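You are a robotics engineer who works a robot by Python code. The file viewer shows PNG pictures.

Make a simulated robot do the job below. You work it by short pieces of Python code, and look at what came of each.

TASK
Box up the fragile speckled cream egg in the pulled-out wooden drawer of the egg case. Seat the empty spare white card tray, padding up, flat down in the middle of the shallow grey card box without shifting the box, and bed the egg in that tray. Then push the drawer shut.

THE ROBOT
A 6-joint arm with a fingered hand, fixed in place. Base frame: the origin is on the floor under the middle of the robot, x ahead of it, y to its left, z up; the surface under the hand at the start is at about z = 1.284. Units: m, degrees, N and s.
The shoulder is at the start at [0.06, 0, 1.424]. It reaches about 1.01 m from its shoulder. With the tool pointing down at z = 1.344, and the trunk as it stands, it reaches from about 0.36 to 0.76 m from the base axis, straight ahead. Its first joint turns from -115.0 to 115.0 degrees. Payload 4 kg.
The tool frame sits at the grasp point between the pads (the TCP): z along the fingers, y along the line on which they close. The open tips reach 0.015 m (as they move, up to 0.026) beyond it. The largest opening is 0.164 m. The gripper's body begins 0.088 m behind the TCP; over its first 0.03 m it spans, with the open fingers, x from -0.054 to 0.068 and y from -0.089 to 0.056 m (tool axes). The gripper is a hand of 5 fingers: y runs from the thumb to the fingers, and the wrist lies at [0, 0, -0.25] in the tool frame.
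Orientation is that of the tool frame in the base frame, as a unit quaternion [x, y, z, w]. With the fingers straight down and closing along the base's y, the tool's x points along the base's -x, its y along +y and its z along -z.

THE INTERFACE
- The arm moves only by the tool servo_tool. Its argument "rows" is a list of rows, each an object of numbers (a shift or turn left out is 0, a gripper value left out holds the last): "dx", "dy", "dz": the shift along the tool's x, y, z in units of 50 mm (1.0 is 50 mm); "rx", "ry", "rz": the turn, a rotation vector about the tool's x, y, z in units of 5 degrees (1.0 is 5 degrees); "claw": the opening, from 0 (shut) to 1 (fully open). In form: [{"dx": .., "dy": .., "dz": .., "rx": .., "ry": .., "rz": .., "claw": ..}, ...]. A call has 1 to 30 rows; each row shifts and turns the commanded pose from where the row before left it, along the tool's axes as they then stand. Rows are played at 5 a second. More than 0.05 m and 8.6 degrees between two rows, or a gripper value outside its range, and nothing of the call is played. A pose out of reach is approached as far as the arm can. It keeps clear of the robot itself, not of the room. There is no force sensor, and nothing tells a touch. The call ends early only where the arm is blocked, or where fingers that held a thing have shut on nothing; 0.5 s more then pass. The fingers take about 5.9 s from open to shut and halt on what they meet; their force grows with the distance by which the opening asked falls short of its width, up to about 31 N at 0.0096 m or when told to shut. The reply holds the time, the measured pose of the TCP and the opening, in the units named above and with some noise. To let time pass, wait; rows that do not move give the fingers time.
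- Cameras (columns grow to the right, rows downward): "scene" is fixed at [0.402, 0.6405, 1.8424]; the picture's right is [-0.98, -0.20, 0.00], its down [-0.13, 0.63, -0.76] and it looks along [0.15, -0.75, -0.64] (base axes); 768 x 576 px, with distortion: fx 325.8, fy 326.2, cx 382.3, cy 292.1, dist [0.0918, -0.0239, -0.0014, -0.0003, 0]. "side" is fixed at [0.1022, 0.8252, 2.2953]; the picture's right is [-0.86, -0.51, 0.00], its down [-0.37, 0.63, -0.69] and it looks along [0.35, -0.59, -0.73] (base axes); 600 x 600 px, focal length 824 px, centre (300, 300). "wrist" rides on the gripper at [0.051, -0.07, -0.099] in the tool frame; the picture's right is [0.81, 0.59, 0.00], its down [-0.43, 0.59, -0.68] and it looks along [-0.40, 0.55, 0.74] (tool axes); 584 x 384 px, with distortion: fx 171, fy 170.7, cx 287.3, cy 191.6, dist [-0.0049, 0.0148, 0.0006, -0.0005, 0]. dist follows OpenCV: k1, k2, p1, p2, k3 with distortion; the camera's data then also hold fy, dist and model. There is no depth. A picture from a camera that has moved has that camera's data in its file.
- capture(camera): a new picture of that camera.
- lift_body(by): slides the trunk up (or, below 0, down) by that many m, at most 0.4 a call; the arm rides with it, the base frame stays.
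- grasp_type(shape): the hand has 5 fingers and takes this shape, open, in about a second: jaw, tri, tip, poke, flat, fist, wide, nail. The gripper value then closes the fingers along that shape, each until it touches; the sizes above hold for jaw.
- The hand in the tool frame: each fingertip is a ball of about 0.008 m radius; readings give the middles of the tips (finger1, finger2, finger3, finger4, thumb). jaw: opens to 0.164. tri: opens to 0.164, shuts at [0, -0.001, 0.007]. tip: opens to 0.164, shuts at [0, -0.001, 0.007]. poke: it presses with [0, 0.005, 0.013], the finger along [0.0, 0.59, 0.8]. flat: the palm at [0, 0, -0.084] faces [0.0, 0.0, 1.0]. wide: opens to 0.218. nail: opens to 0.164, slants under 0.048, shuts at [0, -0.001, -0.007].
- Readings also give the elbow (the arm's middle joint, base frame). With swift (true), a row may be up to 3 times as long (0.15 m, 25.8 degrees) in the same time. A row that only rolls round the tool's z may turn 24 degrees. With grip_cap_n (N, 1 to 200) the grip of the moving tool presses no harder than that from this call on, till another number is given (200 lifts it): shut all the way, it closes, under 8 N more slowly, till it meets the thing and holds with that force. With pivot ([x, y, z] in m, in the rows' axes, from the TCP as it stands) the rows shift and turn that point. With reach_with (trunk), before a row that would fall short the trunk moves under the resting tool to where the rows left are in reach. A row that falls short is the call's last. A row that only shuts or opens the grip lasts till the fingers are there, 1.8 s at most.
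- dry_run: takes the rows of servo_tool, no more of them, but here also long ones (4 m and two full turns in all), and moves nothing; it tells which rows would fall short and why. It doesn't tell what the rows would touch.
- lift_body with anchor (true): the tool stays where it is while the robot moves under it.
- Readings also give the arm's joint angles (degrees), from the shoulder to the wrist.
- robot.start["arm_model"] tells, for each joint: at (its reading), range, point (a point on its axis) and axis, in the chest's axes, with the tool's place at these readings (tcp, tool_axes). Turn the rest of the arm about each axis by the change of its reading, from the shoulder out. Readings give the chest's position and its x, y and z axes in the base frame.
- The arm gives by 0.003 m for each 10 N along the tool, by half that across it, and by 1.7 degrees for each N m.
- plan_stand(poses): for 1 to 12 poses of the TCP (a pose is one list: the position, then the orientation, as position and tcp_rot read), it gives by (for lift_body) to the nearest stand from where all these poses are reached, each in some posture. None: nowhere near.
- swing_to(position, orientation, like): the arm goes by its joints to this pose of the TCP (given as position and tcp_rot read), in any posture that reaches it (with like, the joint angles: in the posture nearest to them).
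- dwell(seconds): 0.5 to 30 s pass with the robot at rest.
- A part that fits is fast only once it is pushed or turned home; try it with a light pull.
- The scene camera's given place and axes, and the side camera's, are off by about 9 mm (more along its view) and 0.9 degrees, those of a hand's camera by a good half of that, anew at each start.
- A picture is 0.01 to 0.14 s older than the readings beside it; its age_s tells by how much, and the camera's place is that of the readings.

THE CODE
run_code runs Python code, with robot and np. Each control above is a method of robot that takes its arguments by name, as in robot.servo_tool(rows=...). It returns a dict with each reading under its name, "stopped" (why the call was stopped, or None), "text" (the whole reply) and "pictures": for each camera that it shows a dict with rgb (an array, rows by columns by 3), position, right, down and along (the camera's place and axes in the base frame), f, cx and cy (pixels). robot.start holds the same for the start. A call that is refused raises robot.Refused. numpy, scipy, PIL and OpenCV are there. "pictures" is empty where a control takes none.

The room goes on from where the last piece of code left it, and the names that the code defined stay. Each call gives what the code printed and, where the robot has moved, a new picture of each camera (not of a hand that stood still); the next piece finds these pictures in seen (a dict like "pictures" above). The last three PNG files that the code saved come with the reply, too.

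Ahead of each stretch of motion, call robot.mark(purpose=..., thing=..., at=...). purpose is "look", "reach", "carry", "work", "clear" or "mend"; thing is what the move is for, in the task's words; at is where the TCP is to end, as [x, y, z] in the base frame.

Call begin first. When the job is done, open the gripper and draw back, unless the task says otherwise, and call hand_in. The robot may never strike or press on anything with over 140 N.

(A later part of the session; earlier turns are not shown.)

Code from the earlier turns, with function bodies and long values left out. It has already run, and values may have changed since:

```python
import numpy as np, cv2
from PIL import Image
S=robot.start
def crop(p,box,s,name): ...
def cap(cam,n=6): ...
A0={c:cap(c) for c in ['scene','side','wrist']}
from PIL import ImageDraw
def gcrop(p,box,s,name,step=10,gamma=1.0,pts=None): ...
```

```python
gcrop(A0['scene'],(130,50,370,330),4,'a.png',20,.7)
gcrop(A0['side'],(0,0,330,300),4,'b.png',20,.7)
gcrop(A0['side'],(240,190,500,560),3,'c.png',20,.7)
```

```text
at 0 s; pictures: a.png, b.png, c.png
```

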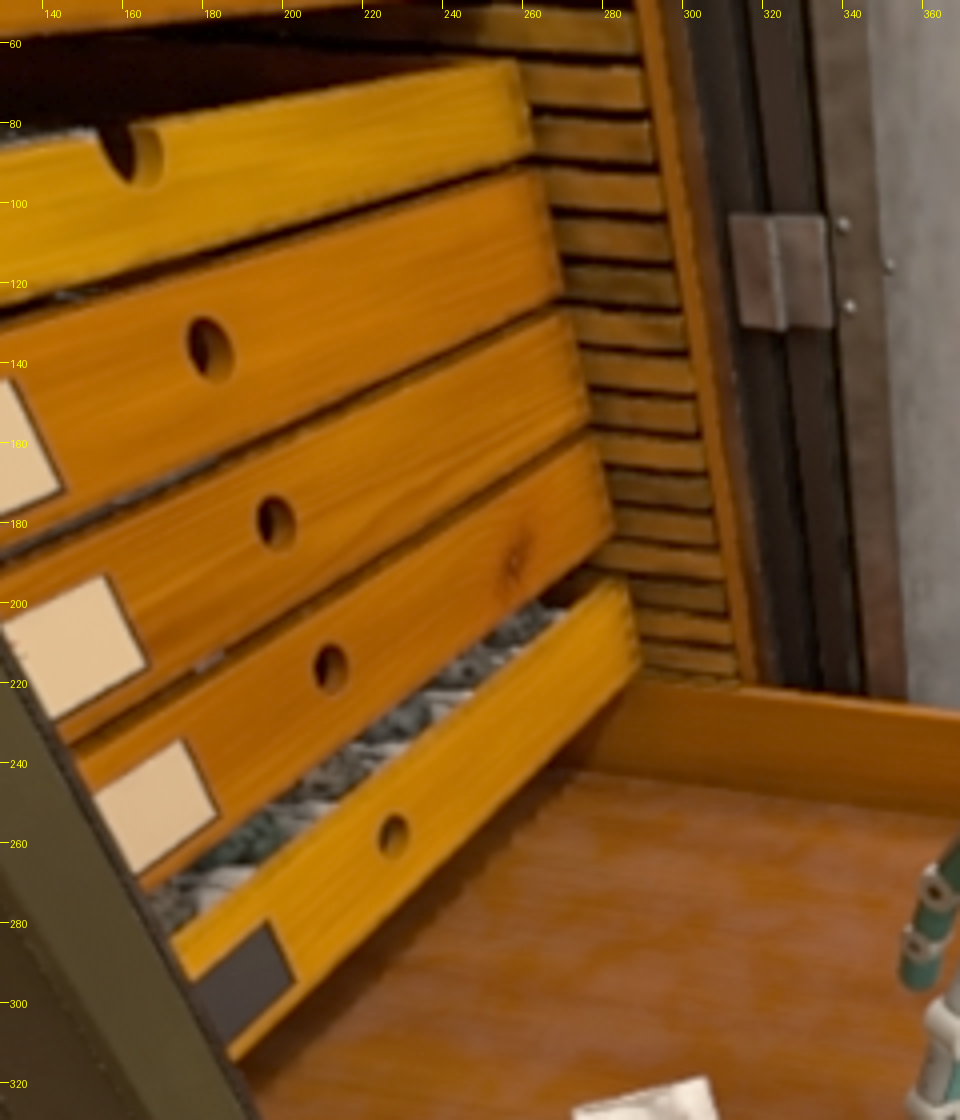

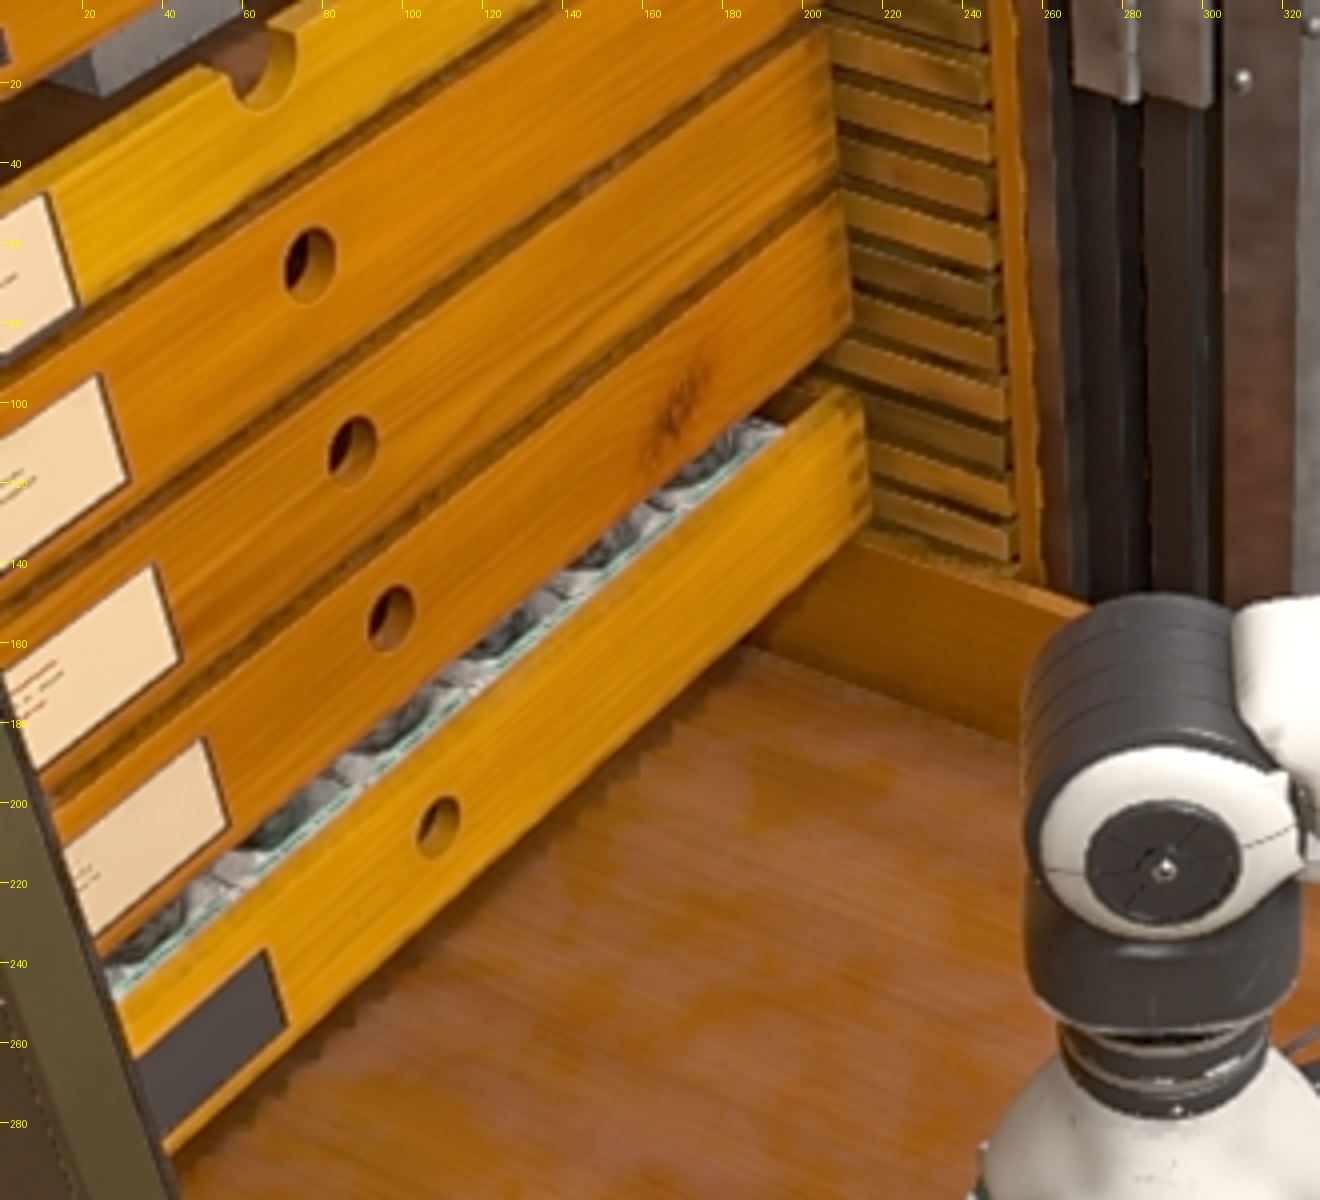

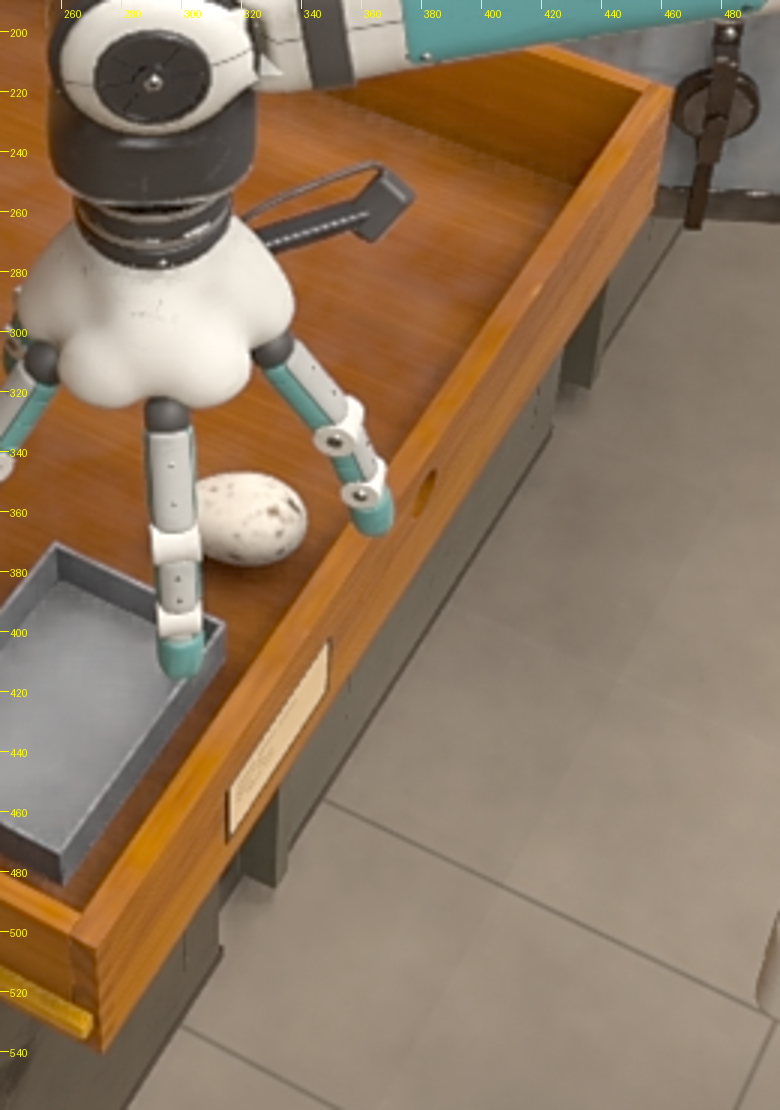

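```python
from scipy.spatial.transform import Rotation as Rot
from scipy.optimize import least_squares
np.set_printoptions(precision=4,suppress=True,linewidth=150)
def px(b,s): return lambda X,Y:(b[0]+X/s-.5,b[1]+Y/s-.5)
def camRt(p,c=None):
    R=np.array([p['right'],p['down'],p['along']]).T
    U,_,Vt=np.linalg.svd(R); R=U@Vt; t=np.array(p['position'],float)
    if c is not None:
        t=t+R@c[:3]; R=R@Rot.from_rotvec(c[3:6]).as_matrix()
    return R,t
def proj(p,X,c=None):
    R,t=camRt(p,c); q=(np.atleast_2d(X)-t)@R
    x=q[:,0]/q[:,2];y=q[:,1]/q[:,2]
    if 'dist' in p:
        k1,k2,p1,p2,k3=p['dist']; r=x*x+y*y; f=1+k1*r+k2*r*r
        x,y=x*f+2*p1*x*y+p2*(r+2*x*x), y*f+p1*(r+2*y*y)+2*p2*x*y
    return np.c_[p['f']*x+p['cx'],p.get('fy',p['f'])*y+p['cy']]
def ray(p,uv,c=None):
    R,t=camRt(p,c)
    K=np.array([[p['f'],0,p['cx']],[0,p.get('fy',p['f']),p['cy']],[0,0,1.]])
    n=cv2.undistortPointsIter(np.array([[uv]],float),K,np.array(p.get('dist',np.zeros(5)),float),None,None,(3,100,1e-9))[0,0]
    d=R@np.array([n[0],n[1],1]); return t,d/np.linalg.norm(d)
def onz(p,uv,z,c=None):
    t,d=ray(p,uv,c); return t+d*(z-t[2])/d[2]
sa=px((330,280),7); sb=px((190,330),6); wc=px((170,0),5)
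ta=px((260,305),14); tb=px((135,300),12); sc=px((340,400),8)
ca=px((130,50),4); cb=px((0,0),4); cc=px((240,190),3); f2=px((0,0),2)
obs=[] # (name, cam, picture, uv, sigma)
def O(n,cam,uv,sig=.5,A=None): obs.append((n,cam,(A or A0)[cam],np.array(uv),sig))
# box rim (middle of rim line) : signs along x(width), y(length)
for n,a,b,c in [('B+-',(223,467),(412,246),(206,586)),('B--',(537,521),(747,408),(434,370)),('B-+',(430,977),(422,866),(707,761)),('B++',(54,890),(67,681),(504,883))]:
    O(n,'scene',sa(*a));O(n,'side',sb(*b));O(n,'wrist',wc(*c))
O('b-+','side',sb(427,932),.8);O('b++','side',sb(74,748),.8);O('b--','side',sb(751,478),.8);O('b--','wrist',wc(446,350),.8)
for n,a,b in [('T+-',(183,310),(190,189)),('T--',(654,197),(741,166)),('T-+',(759,612),(722,720)),('T++',(251,752),(140,745))]:
    O(n,'scene',ta(*a));O(n,'side',tb(*b))
O('t++','scene',ta(296,890),.7);O('t-+','scene',ta(785,750),.7);O('t++','side',tb(172,901),.7);O('t-+','side',tb(744,875),.7)
O('Dtop+','scene',sc(661,360));O('Dtop+','side',cc(98,948),.7);O('Dtop+','wrist',wc(971,887),.7)
O('Din+','scene',sc(593,279));O('Din+','side',cc(81,912),.7);O('Din+','wrist',wc(920,885),.7)
O('Dbot+','scene',sc(629,594),.7);O('Dbot+','side',cc(104,1053),.7)
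O('Dtop-','side',cc(672,92),.8);O('Dtop-','scene',f2(904,474),1.)
for n,a,b in [('h1',(211,350),(310,265)),('h2',(276,523),(353,451)),('h3',(331,669),(392,619)),('h4',(394,837),(438,827)),
   ('l1',(65,491),(130,481)),('l2t',(106,574),(155,563)),('l2',(149,667),(182,661)),('l3t',(183,738),(204,736)),('l3',(220,816),(230,826)),('l4t',(269,920),(265,949)),('l4',(297,981),(289,1026)),('rivet',(850,306),(1243,78))]:
    O(n,'scene',ca(*a));O(n,'side',cb(*b))
O('l4','wrist',f2(181,469),1);O('l4t','wrist',f2(139,511),1);O('l3','wrist',f2(48,593),1)
O('spot','scene',sa(547,335));O('spot','side',sb(847,182));O('spot','wrist',wc(193,116),.8)
O('spot2','scene',sa(564,367));O('spot2','side',sb(859,227));O('spot2','wrist',wc(240,117),.8)
known={}
def tipsW(r): return np.array(r['position'])+Rot.from_quat(r['tcp_rot']).apply(np.array(r['fingertips']))
tw=tipsW(S)
for i in range(5): known['f%d_0'%i]=tw[i]
O('f2_0','scene',sa(224,415),1);O('f1_0','scene',sa(740,509),1);O('f0_0','scene',sa(931,199),1);O('f3_0','scene',sa(208,91),1)
O('f2_0','side',sb(213,263),1);O('f1_0','side',sb(660,475),1);O('f0_0','side',sb(1048,192),1)
O('f2_0','wrist',f2(575,491),1)
def rect(v,n,z):
    sx=1 if n[1]=='+' else -1; sy=1 if n[2]=='+' else -1
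    c,s=np.cos(v[2]),np.sin(v[2]); a=sx*v[3]/2;b=sy*v[4]/2
    return np.array([v[0]+c*a-s*b,v[1]+s*a+c*b,z])
CI={'scene':0,'side':1,'wrist':2}
def solve(verbose=True):
    isr=lambda n:len(n)==3 and n[0] in 'BbTt' and n[1] in '+-'
    free=sorted({o[0] for o in obs if not isr(o[0]) and o[0] not in known})
    def tri(n):
        A=np.zeros((3,3));b=np.zeros(3)
        for o in obs:
            if o[0]==n:
                t,d=ray(o[2],o[3]);M=np.eye(3)-np.outer(d,d);A+=M;b+=M@t
        return np.linalg.solve(A,b)
    x0=np.r_[np.zeros(18),[.48,.28,0,.09,.14,1.31],[.66,.22,.5,.07,.08,1.31],1.284,np.concatenate([tri(n) for n in free])]
    def pt(x,n):
        if n in known: return known[n]
        if isr(n):
            v=x[18:24] if n[0] in 'Bb' else x[24:30]
            return rect(v,n,v[5] if n[0].isupper() else x[30])
        i=free.index(n); return x[31+3*i:34+3*i]
    def res(x):
        r=[(proj(p,pt(x,n),x[6*CI[c]:6*CI[c]+6])[0]-uv)/sg for n,c,p,uv,sg in obs]
        sg=np.array([.005,.005,.008,.009,.009,.009])
        r+= [x[:6]/sg,x[6:12]/sg,x[12:18]/(sg*.55),[(x[30]-1.283)/.002]]
        r+=[[(pt(x,'Dtop+')[2]-pt(x,'Dtop-')[2])/.001],(pt(x,'Dtop+')[:2]-pt(x,'Dbot+')[:2])/.001]
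        return np.concatenate(r)
    s=least_squares(res,x0,loss='soft_l1',x_scale=.01)
    x=s.x; sd=np.sqrt(np.diag(np.linalg.inv(s.jac.T@s.jac)))
    C={c:x[6*i:6*i+6] for c,i in CI.items()}
    if verbose:
        print(C); print('box',x[18:24],np.degrees(x[20]),sd[18:24]);print('tray',x[24:30],np.degrees(x[26]),sd[24:30]);print('floor',x[30])
        for n in free: print(n,pt(x,n))
        r=res(x)
        print('rms',np.sqrt(np.mean(r**2)))
        for i,o in enumerate(obs):
            if np.hypot(*r[2*i:2*i+2])>1.5: print(o[0],o[1],r[2*i:2*i+2]*o[4])
    return C,x[18:24],x[24:30],x[30],{n:pt(x,n) for n in free}
C,BOX,TRAY,Z0,PT=solve()
```

```text
{'scene': array([ 0.0005, -0.0015,  0.003 ,  0.0178, -0.024 , -0.0144]), 'side': array([-0.0008, -0.0002,  0.0093, -0.0016, -0.0046,  0.008 ]), 'wrist': array([ 0.0011, -0.0028,  0.001 ,  0.0014,  0.0012,  0.0044])}
box [ 0.5074  0.2646 -0.0094  0.0978  0.1477  1.3126] -0.5382197603943922 [0.001  0.0011 0.0049 0.0008 0.001  0.0015]
tray [0.7069 0.2015 0.5815 0.0735 0.0952 1.3151] 33.318667522939826 [0.0021 0.0019 0.007  0.0007 0.0012 0.0018]
floor 1.2833464084485091
Dbot+ [0.4013 0.3985 1.2781]
Din+ [0.4152 0.3874 1.3713]
Dtop+ [0.4012 0.3984 1.3706]
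Dtop- [ 0.4006 -0.2151  1.3707]
h1 [0.8981 0.09   1.6741]
h2 [0.8973 0.0912 1.5985]
h3 [0.8977 0.091  1.5225]
h4 [0.8986 0.0908 1.418 ]
l1 [0.8961 0.1931 1.6468]
l2 [0.8955 0.1938 1.5719]
l2t [0.8963 0.1924 1.6128]
l3 [0.8953 0.194  1.4959]
l3t [0.8981 0.1916 1.5356]
l4 [0.8966 0.1928 1.3922]
l4t [0.8955 0.194  1.4344]
rivet [ 0.7192 -0.2551  1.6306]
spot [0.4664 0.1265 1.3252]
spot2 [0.4601 0.1309 1.3163]
rms 0.4379587763678716
at 0 s; pictures: none, as the robot has not moved
```

```python
R0=Rot.from_quat([0,1,0,0])
def RY(deg): return Rot.from_euler('z',deg,degrees=True)*R0
def mkrows(p0,r0,poses):
    rows=[];p=np.array(p0,float);r=r0
    for q,rq,cl in poses:
        d=r.inv().apply(np.array(q)-p)/.05; w=(r.inv()*rq).as_rotvec(degrees=True)/5
        row=dict(dx=d[0],dy=d[1],dz=d[2],rx=w[0],ry=w[1],rz=w[2])
        if cl is not None: row['claw']=cl
        rows.append({k:float(v) for k,v in row.items()});p=np.array(q);r=rq
    return rows
def line(p0,r0,p1,r1,n,c0=None,c1=None):
    out=[];w=(r0.inv()*r1).as_rotvec()
    for i in range(1,n+1):
        t=i/n;s=t*t*(3-2*t)
        out.append((np.array(p0)+(np.array(p1)-p0)*s,r0*Rot.from_rotvec(w*s),None if c1 is None else (c1 if c0 is None else c0+(c1-c0)*t)))
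    return out
r=robot.capture(camera='scene');print({k:v for k,v in r.items() if k!='pictures'})
cp=np.array(S['position']);cr=Rot.from_quat(S['tcp_rot'])
rt=RY(np.degrees(TRAY[2])); pt_=np.r_[TRAY[:2],1.36]+rt.apply([0,.0059,0])
rows=mkrows(cp,cr,line(cp,cr,pt_,rt,14,1,.86)+line(pt_,rt,pt_-[0,0,.045],rt,4))
print(pt_,robot.dry_run(rows=rows)['text'])
# egg outline
def outline(p,box,thr=None):
    a=p['rgb'][box[1]:box[3],box[0]:box[2]].astype(np.float32)
    a=cv2.resize(a,None,fx=6,fy=6,interpolation=cv2.INTER_CUBIC)
    return a
eggobs=[('scene',A0['scene'],[sa(*q) for q in [(367,378),(380,343),(420,310),(465,290),(505,285),(550,295),(582,322),(594,358),(581,397),(545,425),(490,438),(440,432),(395,412)]]),
('side',A0['side'],[sb(*q) for q in [(700,121),(740,107),(785,102),(840,110),(885,138),(910,175),(914,210),(895,252),(855,281),(800,293),(750,287),(715,272)]]),
('wrist',A0['wrist'],[wc(*q) for q in [(66,10),(51,70),(48,135),(58,210),(85,285),(150,355),(190,344),(235,298),(266,235),(276,165),(266,95),(240,38),(215,5)]])]
def eggpts(v,n=40,m=60):
    c=v[:3];yaw,pit,a,b,k=v[3:8]
    th=np.linspace(0,np.pi,n);u=np.cos(th);rad=b*np.sin(th)*(1-k*u);ph=np.linspace(0,2*np.pi,m,endpoint=False)
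    X=np.stack([np.outer(a*u,np.ones(m)),np.outer(rad,np.cos(ph)),np.outer(rad,np.sin(ph))],-1).reshape(-1,3)
    return c+Rot.from_euler('ZY',[yaw,pit]).apply(X)
from scipy.spatial import ConvexHull
def sil(uvs,pts):
    h=ConvexHull(uvs).equations
    return (np.array(pts)@h[:,:2].T+h[:,2]).max(1)
def eggres(v,eo):
    X=eggpts(v); return np.concatenate([sil(proj(p,X,C[c]),q) for c,p,q in eo])
s=least_squares(eggres,[.48,.12,1.305,.4,0,.034,.022,.1],args=(eggobs,),x_scale=[.01,.01,.01,.3,.3,.01,.01,.3],diff_step=1e-4)
EGG=s.x;print(EGG,np.degrees(EGG[3:5]),np.std(s.fun),eggpts(EGG)[:,2].min())
```

```text
{'stopped': None, 'text': 'taken', 'taken': ''}
[0.7037 0.2064 1.36  ] every row is in reach
fingertips at the last pose, as now bent (base frame): [[0.647, 0.134, 1.308], [0.618, 0.236, 1.308], [0.707, 0.294, 1.309], [0.789, 0.227, 1.308], [0.752, 0.129, 1.308]]
[0.4882 0.1255 1.3057 0.3913 0.0166 0.0368 0.0235 0.1834] [22.4218  0.9535] 0.2634728102268773 1.281966187896301
at 0 s; pictures: scene, wrist, side
```

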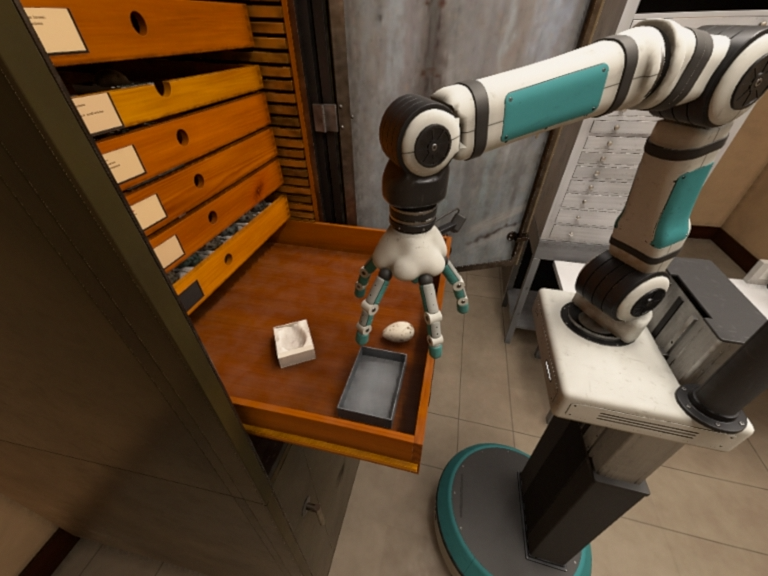

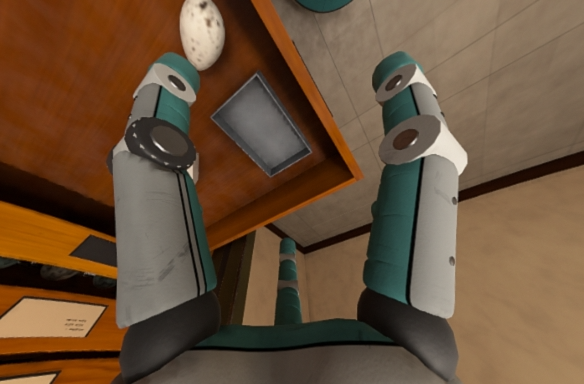

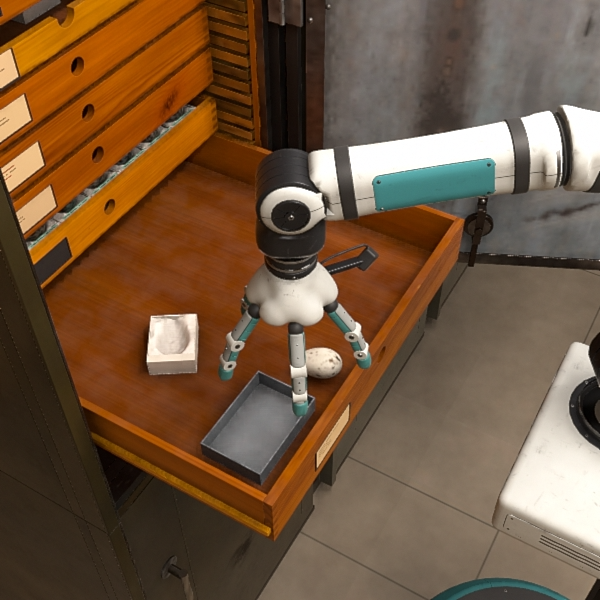

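```python
def show(r):
    for k in ['stopped','time','position','tcp_rot','opening','fingertips','joint angles','trunk travel left (down, up)']: print(k,r.get(k))
    f=np.array(r['fingertips']);print('tip radii',np.hypot(f[:,0],f[:,1]))
    print('pos err',np.array(r['position'])-cp,'rot err',(Rot.from_quat(r['tcp_rot'])*cr.inv()).as_rotvec(degrees=True))
def play(poses,**kw):
    global cp,cr,last
    last=robot.servo_tool(rows=mkrows(cp,cr,poses),**kw)
    cp=np.array(poses[-1][0]);cr=poses[-1][1];show(last);return last
robot.mark(purpose='reach',thing='empty spare white card tray',at=[float(pt_[0]),float(pt_[1]),1.316])
r1=play(line(cp,cr,pt_,rt,14,1,.78))
A1={c:cap(c) for c in ['scene','side','wrist']}
gcrop(A1['wrist'],(120,20,460,330),4,'a.png',20,1.3)
gcrop(A1['scene'],(220,260,360,390),8,'b.png',10,1)
gcrop(A1['side'],(80,240,250,400),7,'c.png',10,1)
```

```text
stopped None
time 4.1
position [0.7036, 0.203, 1.361]
tcp_rot [-0.288, 0.958, -0.001, -0.001]
opening 0.1256
fingertips [[0.0678, -0.0214, 0.0064], [0.0418, 0.0583, 0.0057], [-0.0419, 0.0578, 0.0059], [-0.0682, -0.0214, 0.0062], [0.0005, -0.0718, 0.0059]]
joint angles [-17.5, 42.7, 0.0, 59.1, -0.2, 78.2, -105.8]
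trunk travel left (down, up) [-0.952, 0.038]
tip radii [0.0711 0.0717 0.0714 0.0715 0.0718]
pos err [-0.0001 -0.0034  0.001 ] rot err [-0.1426  0.0769  0.1457]
at 4 s; pictures: scene, wrist, side, a.png, b.png, c.png
```

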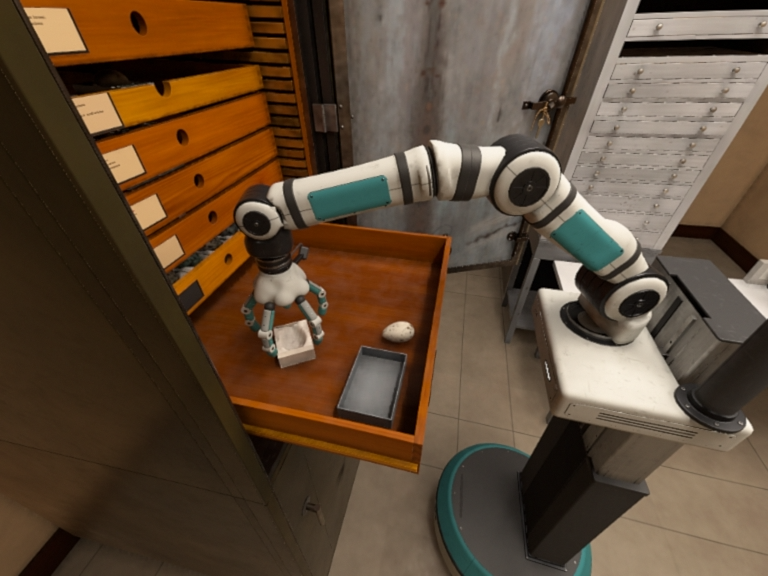

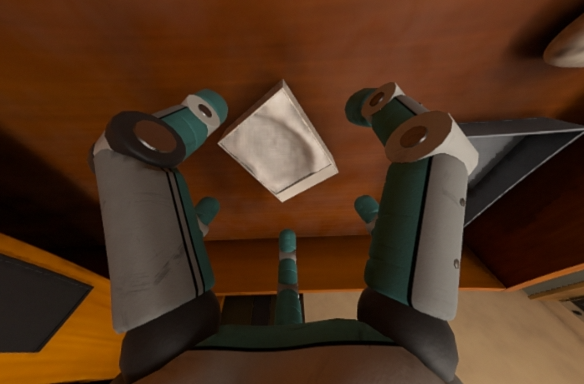

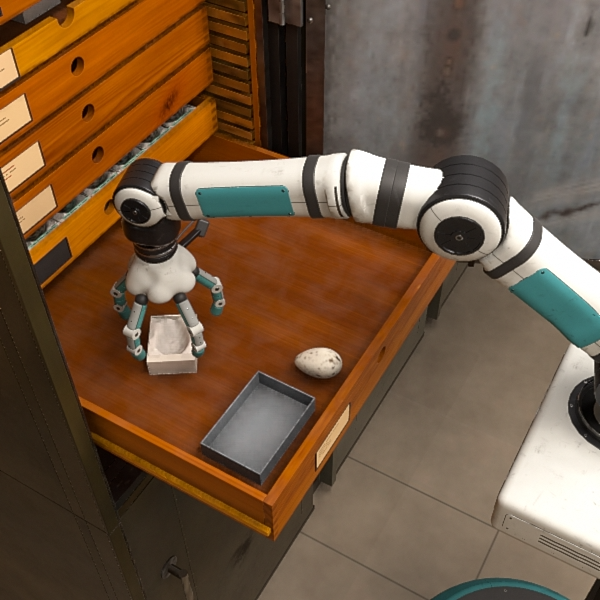

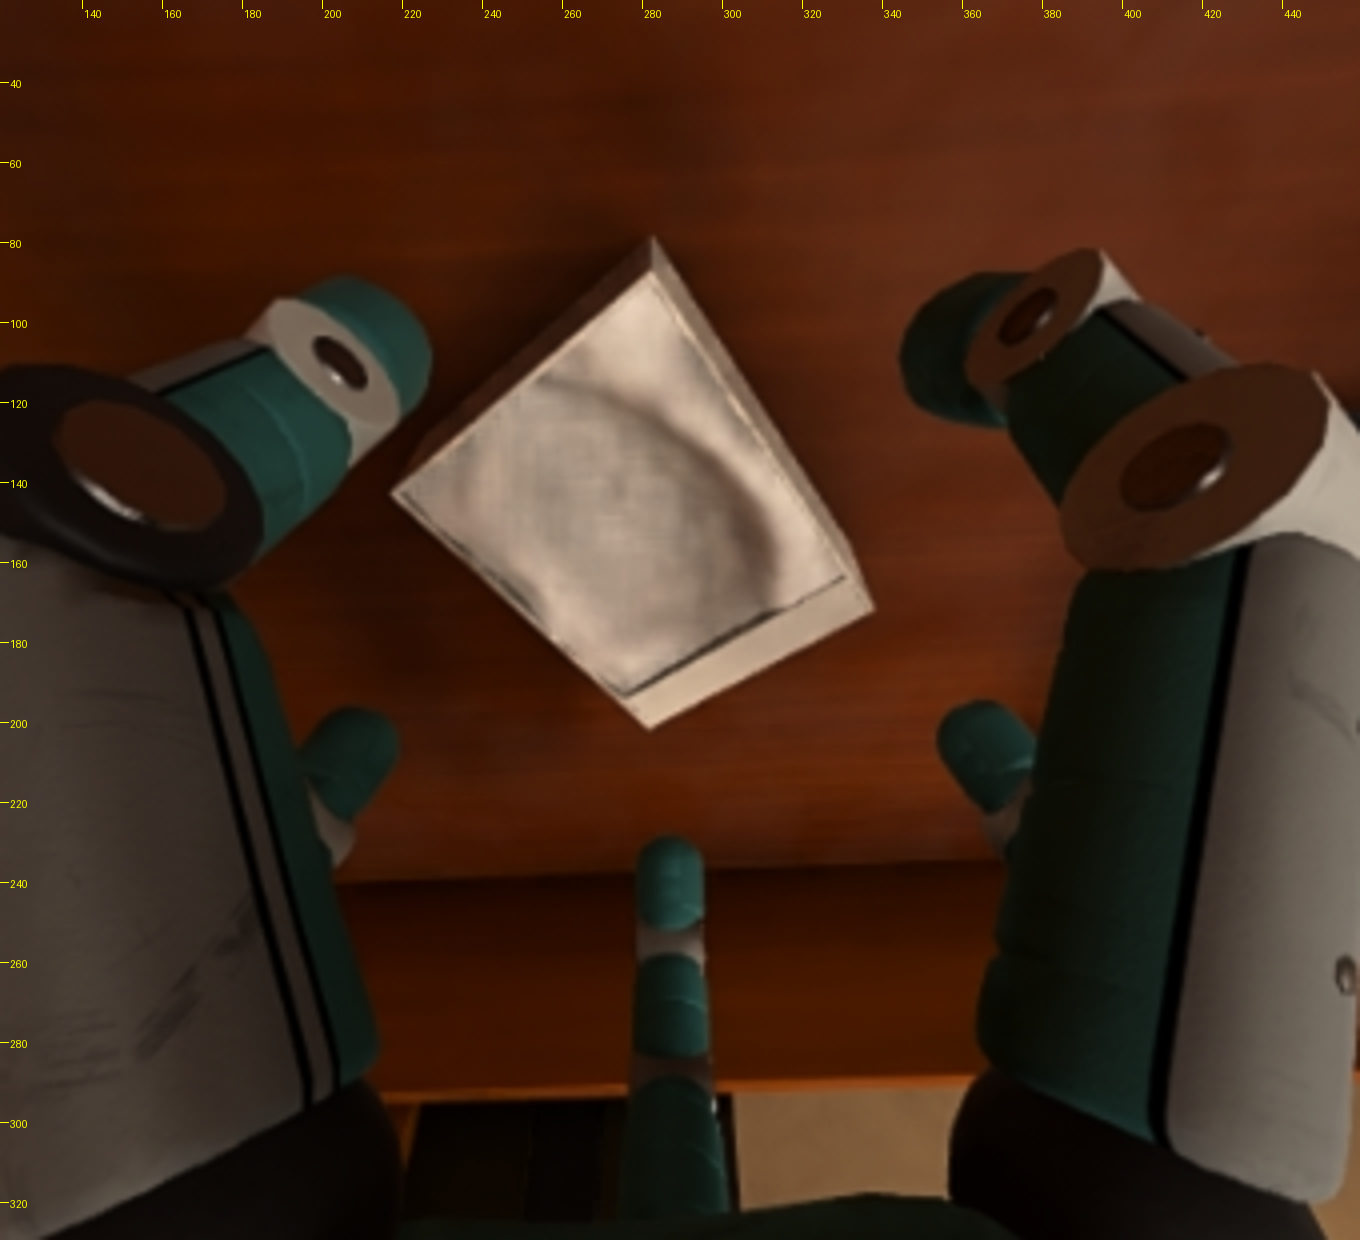

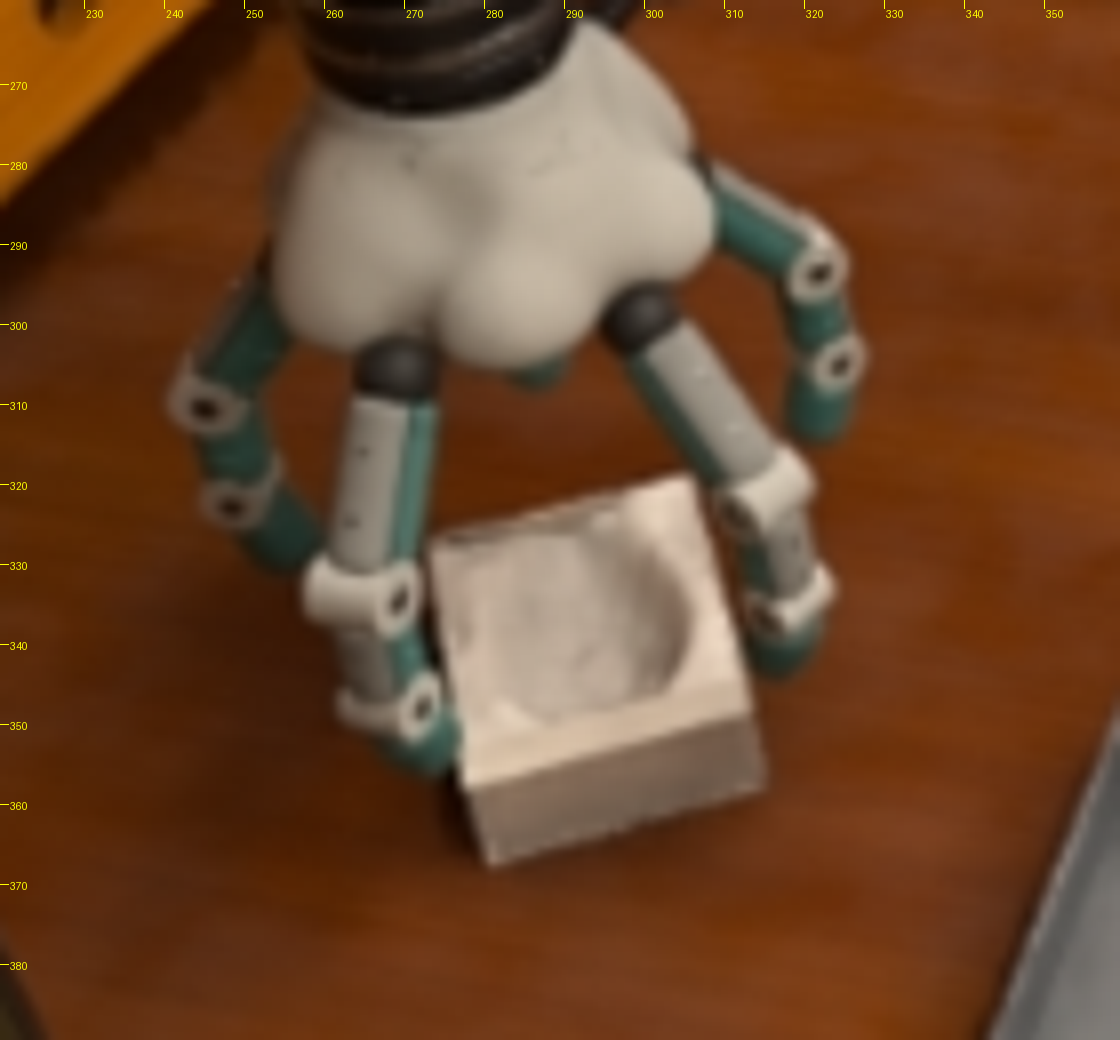

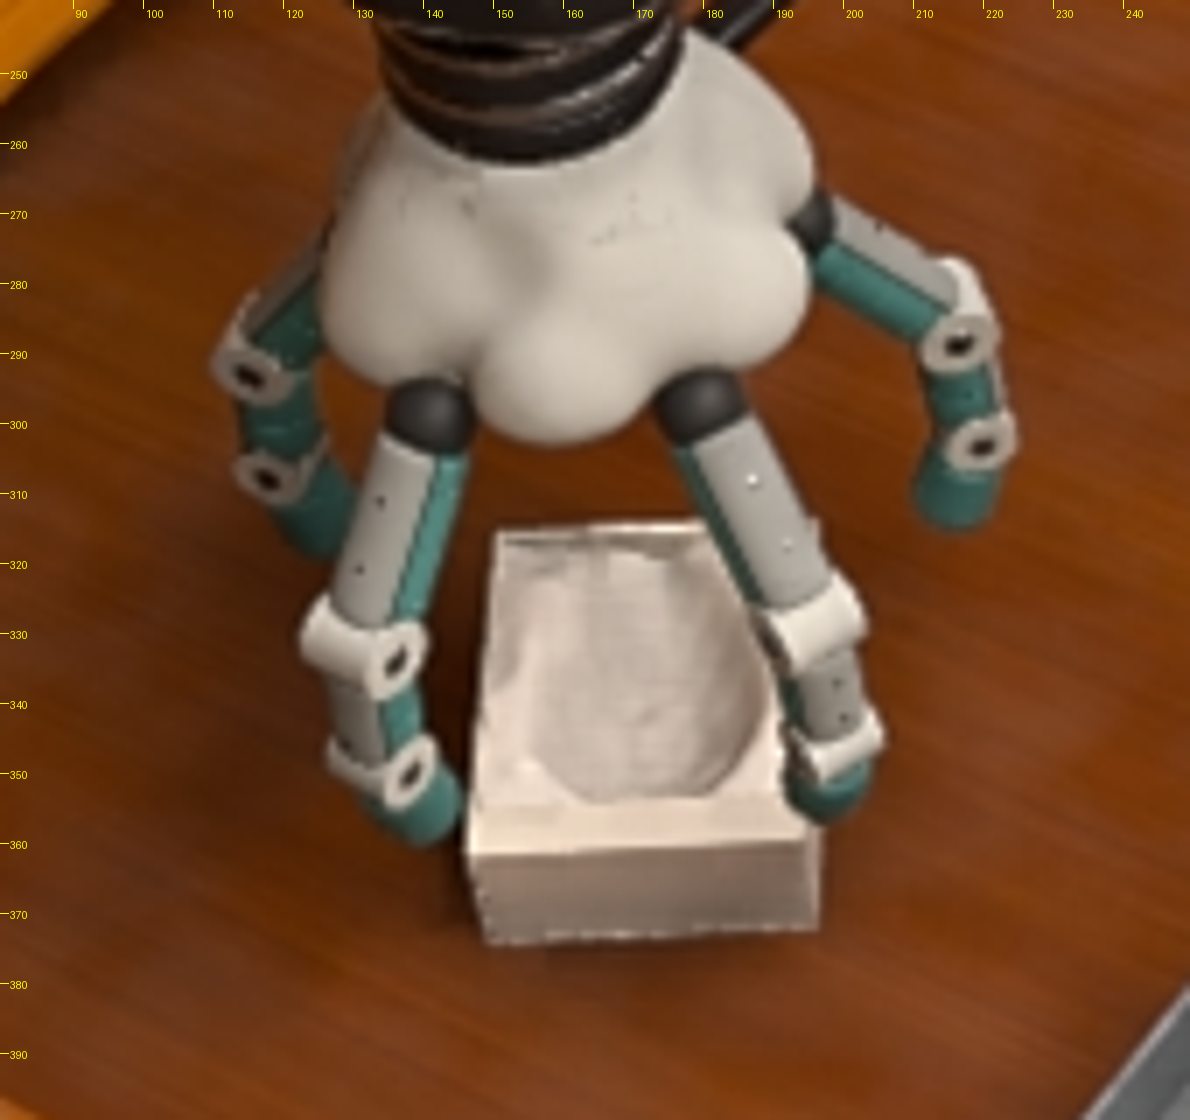

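```python
print(r1['chest position'],r1['chest axes'])
for i in range(4):
    p=robot.capture(camera='wrist')['pictures']['wrist'];print(p['position'],p['right'],p['along'])
w1=px((120,20),4);s1=px((220,260),8);d1=px((80,240),7)
tw=tipsW(r1)
for i in range(5): known['f%d_1'%i]=tw[i]
for n,q in [('T--',(653,271)),('T+-',(389,494)),('T++',(650,731)),('T-+',(876,608)),('t--',(653,235))]: O(n,'wrist',w1(*q),.4,A1)
O('t-+','wrist',w1(852,543),1.,A1)
for i,q,sg in [(2,(671,870),.7),(1,(981,743),.8),(3,(356,749),.8),(4,(352,355),2),(0,(979,350),2)]: O('f%d_1'%i,'wrist',w1(*q),sg,A1)
for i,q in [(0,(819,410)),(1,(781,643)),(2,(428,738)),(3,(291,538))]: O('f%d_1'%i,'scene',s1(*q),.7,A1)
for i,q in [(0,(954,492)),(1,(826,783)),(2,(421,803))]: O('f%d_1'%i,'side',d1(*q),.7,A1)
C,BOX,TRAY,Z0,PT=solve()
def tray_in_tool(r,T):
    Rr=Rot.from_quat(r['tcp_rot']);return Rr.inv().apply(np.r_[T[:2],T[5]]-np.array(r['position']))
print(tray_in_tool(r1,TRAY))
```

```text
[0.0023, 0.0012, 1.4236] [[1.0, 0.0, -0.002], [0.0, 1.0, -0.0016], [0.002, 0.0016, 1.0]]
[0.6996 0.1195 1.461 ] [-0.9989  0.0452 -0.0003] [ 0.0306  0.6737 -0.7384]
[0.6996 0.1195 1.461 ] [-0.9989  0.0452 -0.0003] [ 0.0306  0.6737 -0.7384]
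[0.6996 0.1195 1.461 ] [-0.9989  0.0452 -0.0003] [ 0.0306  0.6737 -0.7384]
[0.6996 0.1195 1.461 ] [-0.9989  0.0452 -0.0003] [ 0.0306  0.6737 -0.7384]
{'scene': array([ 0.0014, -0.0017,  0.0017,  0.0181, -0.0263, -0.013 ]), 'side': array([ 0.0021, -0.0002,  0.0059, -0.001 , -0.0073,  0.0091]), 'wrist': array([ 0.0002, -0.0064,  0.0007, -0.0081,  0.0013,  0.0036])}
box [ 0.5083  0.2642 -0.0096  0.0982  0.1481  1.3118] -0.5518023280156275 [0.0006 0.0008 0.0041 0.0006 0.0008 0.0013]
tray [0.7079 0.2024 0.5866 0.073  0.0938 1.3162] 33.60963178371978 [0.0005 0.0005 0.0047 0.0005 0.0006 0.0008]
floor 1.2835008900470206
Dbot+ [0.4018 0.3982 1.2767]
Din+ [0.4157 0.3869 1.37  ]
Dtop+ [0.4016 0.3981 1.3693]
Dtop- [ 0.4016 -0.2178  1.3694]
h1 [0.9001 0.0889 1.6756]
h2 [0.8995 0.0901 1.5997]
h3 [0.9    0.09   1.5234]
h4 [0.9011 0.09   1.4186]
l1 [0.8981 0.1922 1.6482]
l2 [0.8978 0.193  1.5729]
l2t [0.8985 0.1916 1.614 ]
l3 [0.8986 0.1925 1.496 ]
l3t [0.9005 0.1908 1.5365]
l4 [0.8996 0.1918 1.3921]
l4t [0.8987 0.1928 1.4342]
rivet [ 0.7206 -0.2573  1.6316]
spot [0.4669 0.1261 1.3252]
spot2 [0.4606 0.1305 1.3162]
rms 0.6680938206936841
T+- side [-0.1818  0.7435]
T-+ wrist [0.2175 1.0163]
f3_1 wrist [ 0.7574 -1.1345]
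f4_1 wrist [ 2.3786 -1.8887]
f1_1 scene [-0.5706 -1.0279]
f2_1 scene [ 0.1369 -1.3538]
f1_1 side [-0.6547 -1.7208]
f2_1 side [ 0.3811 -1.7905]
[-0.0034 -0.0028  0.0448]
at 4 s; pictures: none, as the robot has not moved
```

```python
POS={0:S,1:r1}
AA={0:A0,1:A1}
jobs=[]
def J(k,cam,f,lst):
    for fi,j,q in lst: jobs.append((k,cam,fi,j,np.array(f(*q))))
J(0,'scene',sa,[(2,0,(306,211)),(2,1,(261,353)),(1,0,(683,268)),(1,1,(700,427)),(0,0,(901,43)),(0,1,(931,154))])
J(0,'side',sb,[(2,0,(285,100)),(2,1,(239,217)),(0,0,(969,44)),(0,1,(1020,151))])
J(0,'wrist',f2,[(0,0,(811,279)),(0,1,(787,165))])
J(1,'scene',s1,[(0,0,(818,272)),(0,1,(840,365)),(2,0,(399,599)),(2,1,(422,708)),(3,0,(205,408)),(3,1,(231,507)),(1,0,(739,512)),(1,1,(767,617))])
J(1,'side',d1,[(0,0,(958,345)),(0,1,(982,446)),(2,0,(395,662)),(2,1,(410,775)),(3,0,(248,376)),(3,1,(267,479))])
J(1,'wrist',w1,[(0,0,(1176,467)),(0,1,(1028,316))])
ANG=np.radians([-18,54,126,198,270])
def solve2(verbose=True):
    isr=lambda n:len(n)==3 and n[0] in 'BbTt' and n[1] in '+-'
    free=sorted({o[0] for o in obs if not isr(o[0]) and o[0] not in known})
    def tri(n):
        A=np.zeros((3,3));b=np.zeros(3)
        for o in obs:
            if o[0]==n:
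                t,d=ray(o[2],o[3],C[o[1]]);M=np.eye(3)-np.outer(d,d);A+=M;b+=M@t
        return np.linalg.solve(A,b)
    nf=31+3*len(free)
    x0=np.r_[C['scene'],C['side'],C['wrist'],BOX,TRAY,Z0,np.concatenate([tri(n) for n in free]),[.085,-.04,.09,-.012,.08,-.04,.078,-.012,.011,.01,0,0]]
    def pt(x,n):
        if n in known:
            i,k=int(n[1]),int(n[3:]);r=POS[k];f=np.array(r['fingertips'])
            rad=np.hypot(f[:,0],f[:,1]).mean()+x[-2];z=f[:,2].mean()+x[-1]
            return np.array(r['position'])+Rot.from_quat(r['tcp_rot']).apply([rad*np.cos(ANG[i]),rad*np.sin(ANG[i]),z])
        if isr(n):
            v=x[18:24] if n[0] in 'Bb' else x[24:30]
            return rect(v,n,v[5] if n[0].isupper() else x[30])
        i=free.index(n); return x[31+3*i:34+3*i]
    def jp(x,k,cam,fi,j):
        r=POS[k];Rr=Rot.from_quat(r['tcp_rot']);rad,z=x[nf+4*k+2*j:nf+4*k+2*j+2];w=x[nf+8+j];a=ANG[fi]
        c=np.array(r['position'])+Rr.apply([rad*np.cos(a),rad*np.sin(a),z]);t=Rr.apply([-np.sin(a),np.cos(a),0])
        return c+w*t*np.sign(t@(AA[k][cam]['position']-c))
    def res(x):
        r=[(proj(p,pt(x,n),x[6*CI[c]:6*CI[c]+6])[0]-uv)/(sg*(1.5 if n in known else 1)) for n,c,p,uv,sg in obs]
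        r+=[(proj(AA[k][c],jp(x,k,c,fi,j),x[6*CI[c]:6*CI[c]+6])[0]-uv)/(.8 if c=='wrist' else .4) for k,c,fi,j,uv in jobs]
        sg=np.array([.005,.005,.008,.009,.009,.009])
        r+= [x[:6]/sg,x[6:12]/sg,x[12:18]/(sg*.55),[(x[30]-1.283)/.002],x[-2:]/.001]
        r+=[[(pt(x,'Dtop+')[2]-pt(x,'Dtop-')[2])/.001],(pt(x,'Dtop+')[:2]-pt(x,'Dbot+')[:2])/.001]
        return np.concatenate(r)
    s=least_squares(res,x0,loss='soft_l1',x_scale=.01,max_nfev=25)
    x=s.x; sd=np.sqrt(np.diag(np.linalg.inv(s.jac.T@s.jac)))
    Cn={c:x[6*i:6*i+6] for c,i in CI.items()}
    print(Cn,sd[12:18]); print('box',x[18:24],np.degrees(x[20]),sd[18:24]);print('tray',x[24:30],np.degrees(x[26]),sd[24:30]);print('floor',x[30],'joints',x[nf:])
    for n in free:
        if n[0] in 'Dh': print(n,pt(x,n))
    r=res(x);print('rms',np.sqrt(np.mean(r**2)))
    for i,o in enumerate(obs+jobs):
        if np.hypot(*r[2*i:2*i+2])>1.5: print(o[0],o[1],o[2:4] if i>=len(obs) else '',r[2*i:2*i+2])
    return Cn,x[18:24],x[24:30],x[30],{n:pt(x,n) for n in free}
C,BOX,TRAY,Z0,PT=solve2()
print(tray_in_tool(r1,TRAY))
cs=[rect(TRAY,n,z) for n in ['T++','T+-','T--','T-+'] for z in (TRAY[5],Z0)]
gcrop(A1['wrist'],(205,65,350,210),8,'a.png',10,1,pts=proj(A1['wrist'],np.array(cs),C['wrist']))
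```

```text
{'scene': array([-0.0012,  0.0019, -0.0031,  0.0253, -0.0202, -0.0118]), 'side': array([-0.0045,  0.0044, -0.0029,  0.0038, -0.0004,  0.0097]), 'wrist': array([ 0.0002, -0.0063, -0.002 , -0.0073,  0.0012,  0.0076])} [0.0006 0.0009 0.001  0.0039 0.0026 0.0033]
box [ 0.5074  0.2635 -0.0131  0.0988  0.1496  1.3114] -0.7478148980642014 [0.0005 0.0007 0.0034 0.0006 0.0008 0.0015]
tray [0.7077 0.2011 0.5839 0.0733 0.0944 1.3171] 33.45321710294799 [0.0004 0.0004 0.0044 0.0005 0.0006 0.0012]
floor 1.2838428777059407 joints [ 0.0752 -0.0461  0.0868 -0.014   0.0769 -0.0482  0.0793 -0.0138  0.0085  0.0079  0.0016 -0.    ]
Dbot+ [0.4009 0.3993 1.2765]
Din+ [0.415  0.3881 1.3695]
Dtop+ [0.4008 0.3994 1.3689]
Dtop- [ 0.3986 -0.2251  1.369 ]
h1 [0.9014 0.0875 1.6784]
h2 [0.9007 0.0883 1.602 ]
h3 [0.901  0.0877 1.5253]
h4 [0.9016 0.0873 1.4201]
rms 0.8656687811621177
T+- side  [-0.7764  1.4529]
T-- scene  [-1.0864  1.0802]
T-+ wrist  [0.6216 2.2368]
0 wrist (0, 0) [-0.3723  7.2072]
0 wrist (0, 1) [0.3629 7.6886]
1 side (0, 0) [ 0.5387 -1.5034]
1 wrist (0, 0) [-0.3622 -1.7413]
1 wrist (0, 1) [ 0.2633 -1.5961]
[-0.0024 -0.0038  0.0439]
at 4 s; pictures: a.png
```

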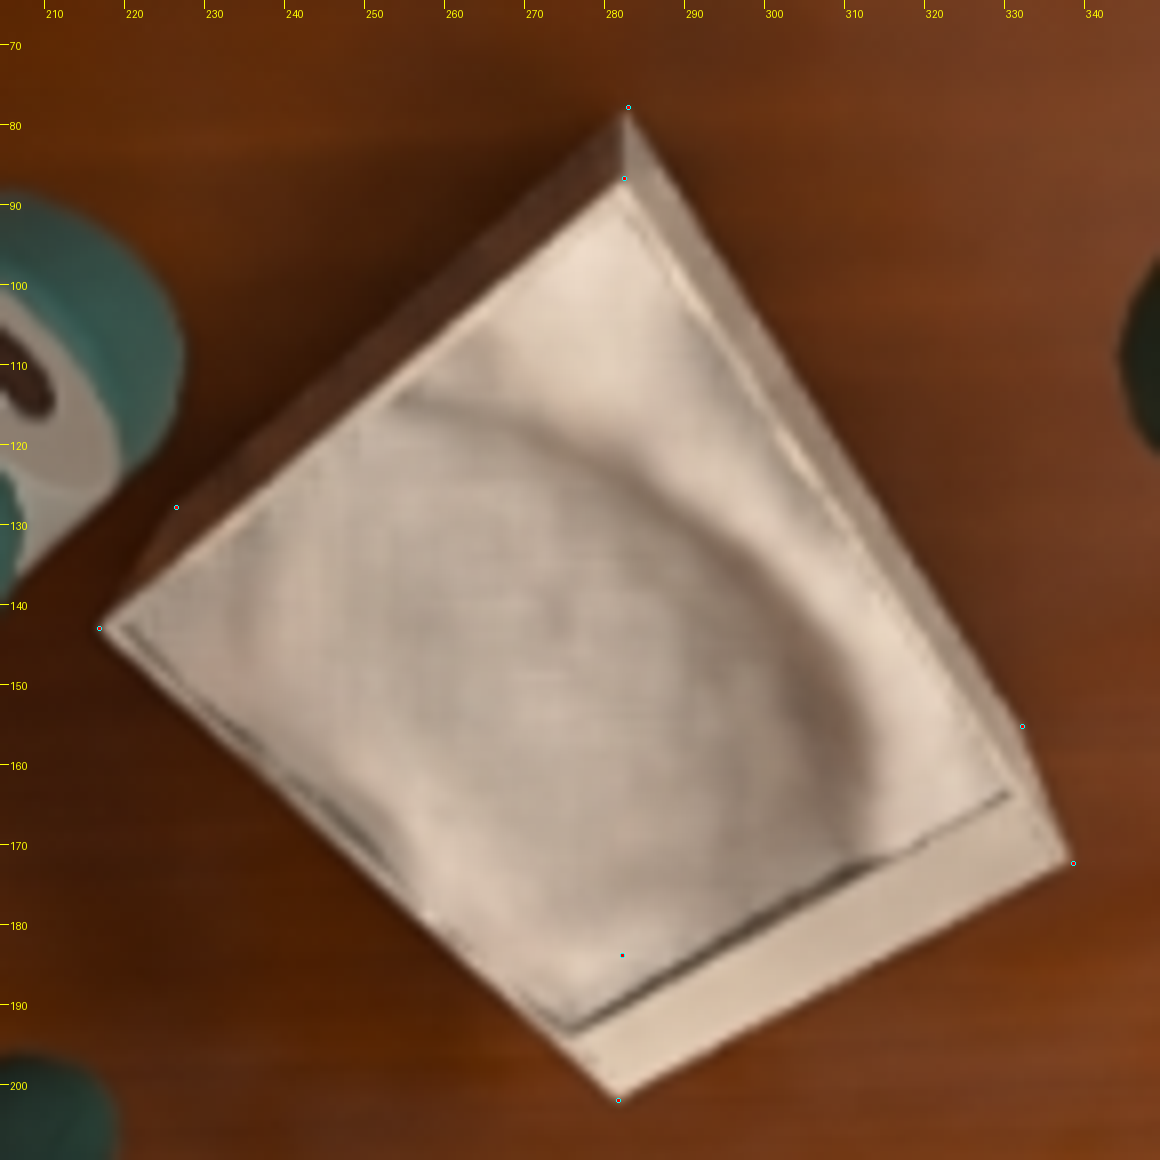

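```python
print(robot.dry_run(rows=[{'dx':0}])['text'])
r=robot.dwell(seconds=.5);show(r);print(r['chest position'])
p=robot.capture(camera='wrist')['pictures']['wrist'];print(p['position'],p['right'],p['along'])
print(A0['wrist']['position'],A0['wrist']['along'],S['pictures']['wrist']['position'],seen['wrist']['position'])
print(r1.get('pictures',{}).keys(), r1['text'])
```

```text
every row is in reach
fingertips at the last pose, as now bent (base frame): [[0.658, 0.148, 1.354], [0.636, 0.229, 1.354], [0.706, 0.276, 1.355], [0.771, 0.223, 1.354], [0.742, 0.144, 1.353]]
stopped None
time 4.6
position [0.7036, 0.203, 1.3607]
tcp_rot [-0.288, 0.958, -0.001, -0.001]
opening 0.1256
fingertips [[0.0678, -0.0214, 0.0064], [0.0418, 0.0583, 0.0057], [-0.0419, 0.0578, 0.0059], [-0.0682, -0.0214, 0.0062], [0.0005, -0.0718, 0.0059]]
joint angles [-17.5, 42.8, 0.0, 59.1, -0.2, 78.2, -105.8]
trunk travel left (down, up) [-0.952, 0.038]
tip radii [0.0711 0.0717 0.0714 0.0715 0.0718]
pos err [-0.0001 -0.0034  0.0007] rot err [-0.1426  0.0769  0.1457]
[0.0024, 0.0013, 1.4236]
[0.6997 0.1195 1.4608] [-0.9989  0.0452  0.0002] [ 0.0303  0.6735 -0.7386]
[0.4033 0.1848 1.5965] [ 0.3991  0.5476 -0.7355] [0.4033 0.1848 1.5965] [0.6996 0.1195 1.461 ]
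dict_keys([]) time: 4.1
position: [0.7036, 0.203, 1.361]
tcp_rot: [-0.288, 0.958, -0.001, -0.001]
opening: 0.1256
shape: jaw
fingertips: [[0.0678, -0.0214, 0.0064], [0.0418, 0.0583, 0.0057], [-0.0419, 0.0578, 0.0059], [-0.0682, -0.0214, 0.0062], [0.0005, -0.0718, 0.0059]]
joint angles: [-17.5, 42.7, 0.0, 59.1, -0.2, 78.2, -105.8]
elbow: [0.3141, 0.0816, 1.6569]
joints allow a turn about the tool's z of: [270.0, -60.0]
trunk travel left (down, up): [-0.952, 0.038]
chest position: [0.0023, 0.0012, 1.4236]
chest axes: [[1.0, 0.0, -0.002], [0.0, 1.0, -0.0016], [0.002, 0.0016, 1.0]]
at 5 s; pictures: scene, wrist, side
```

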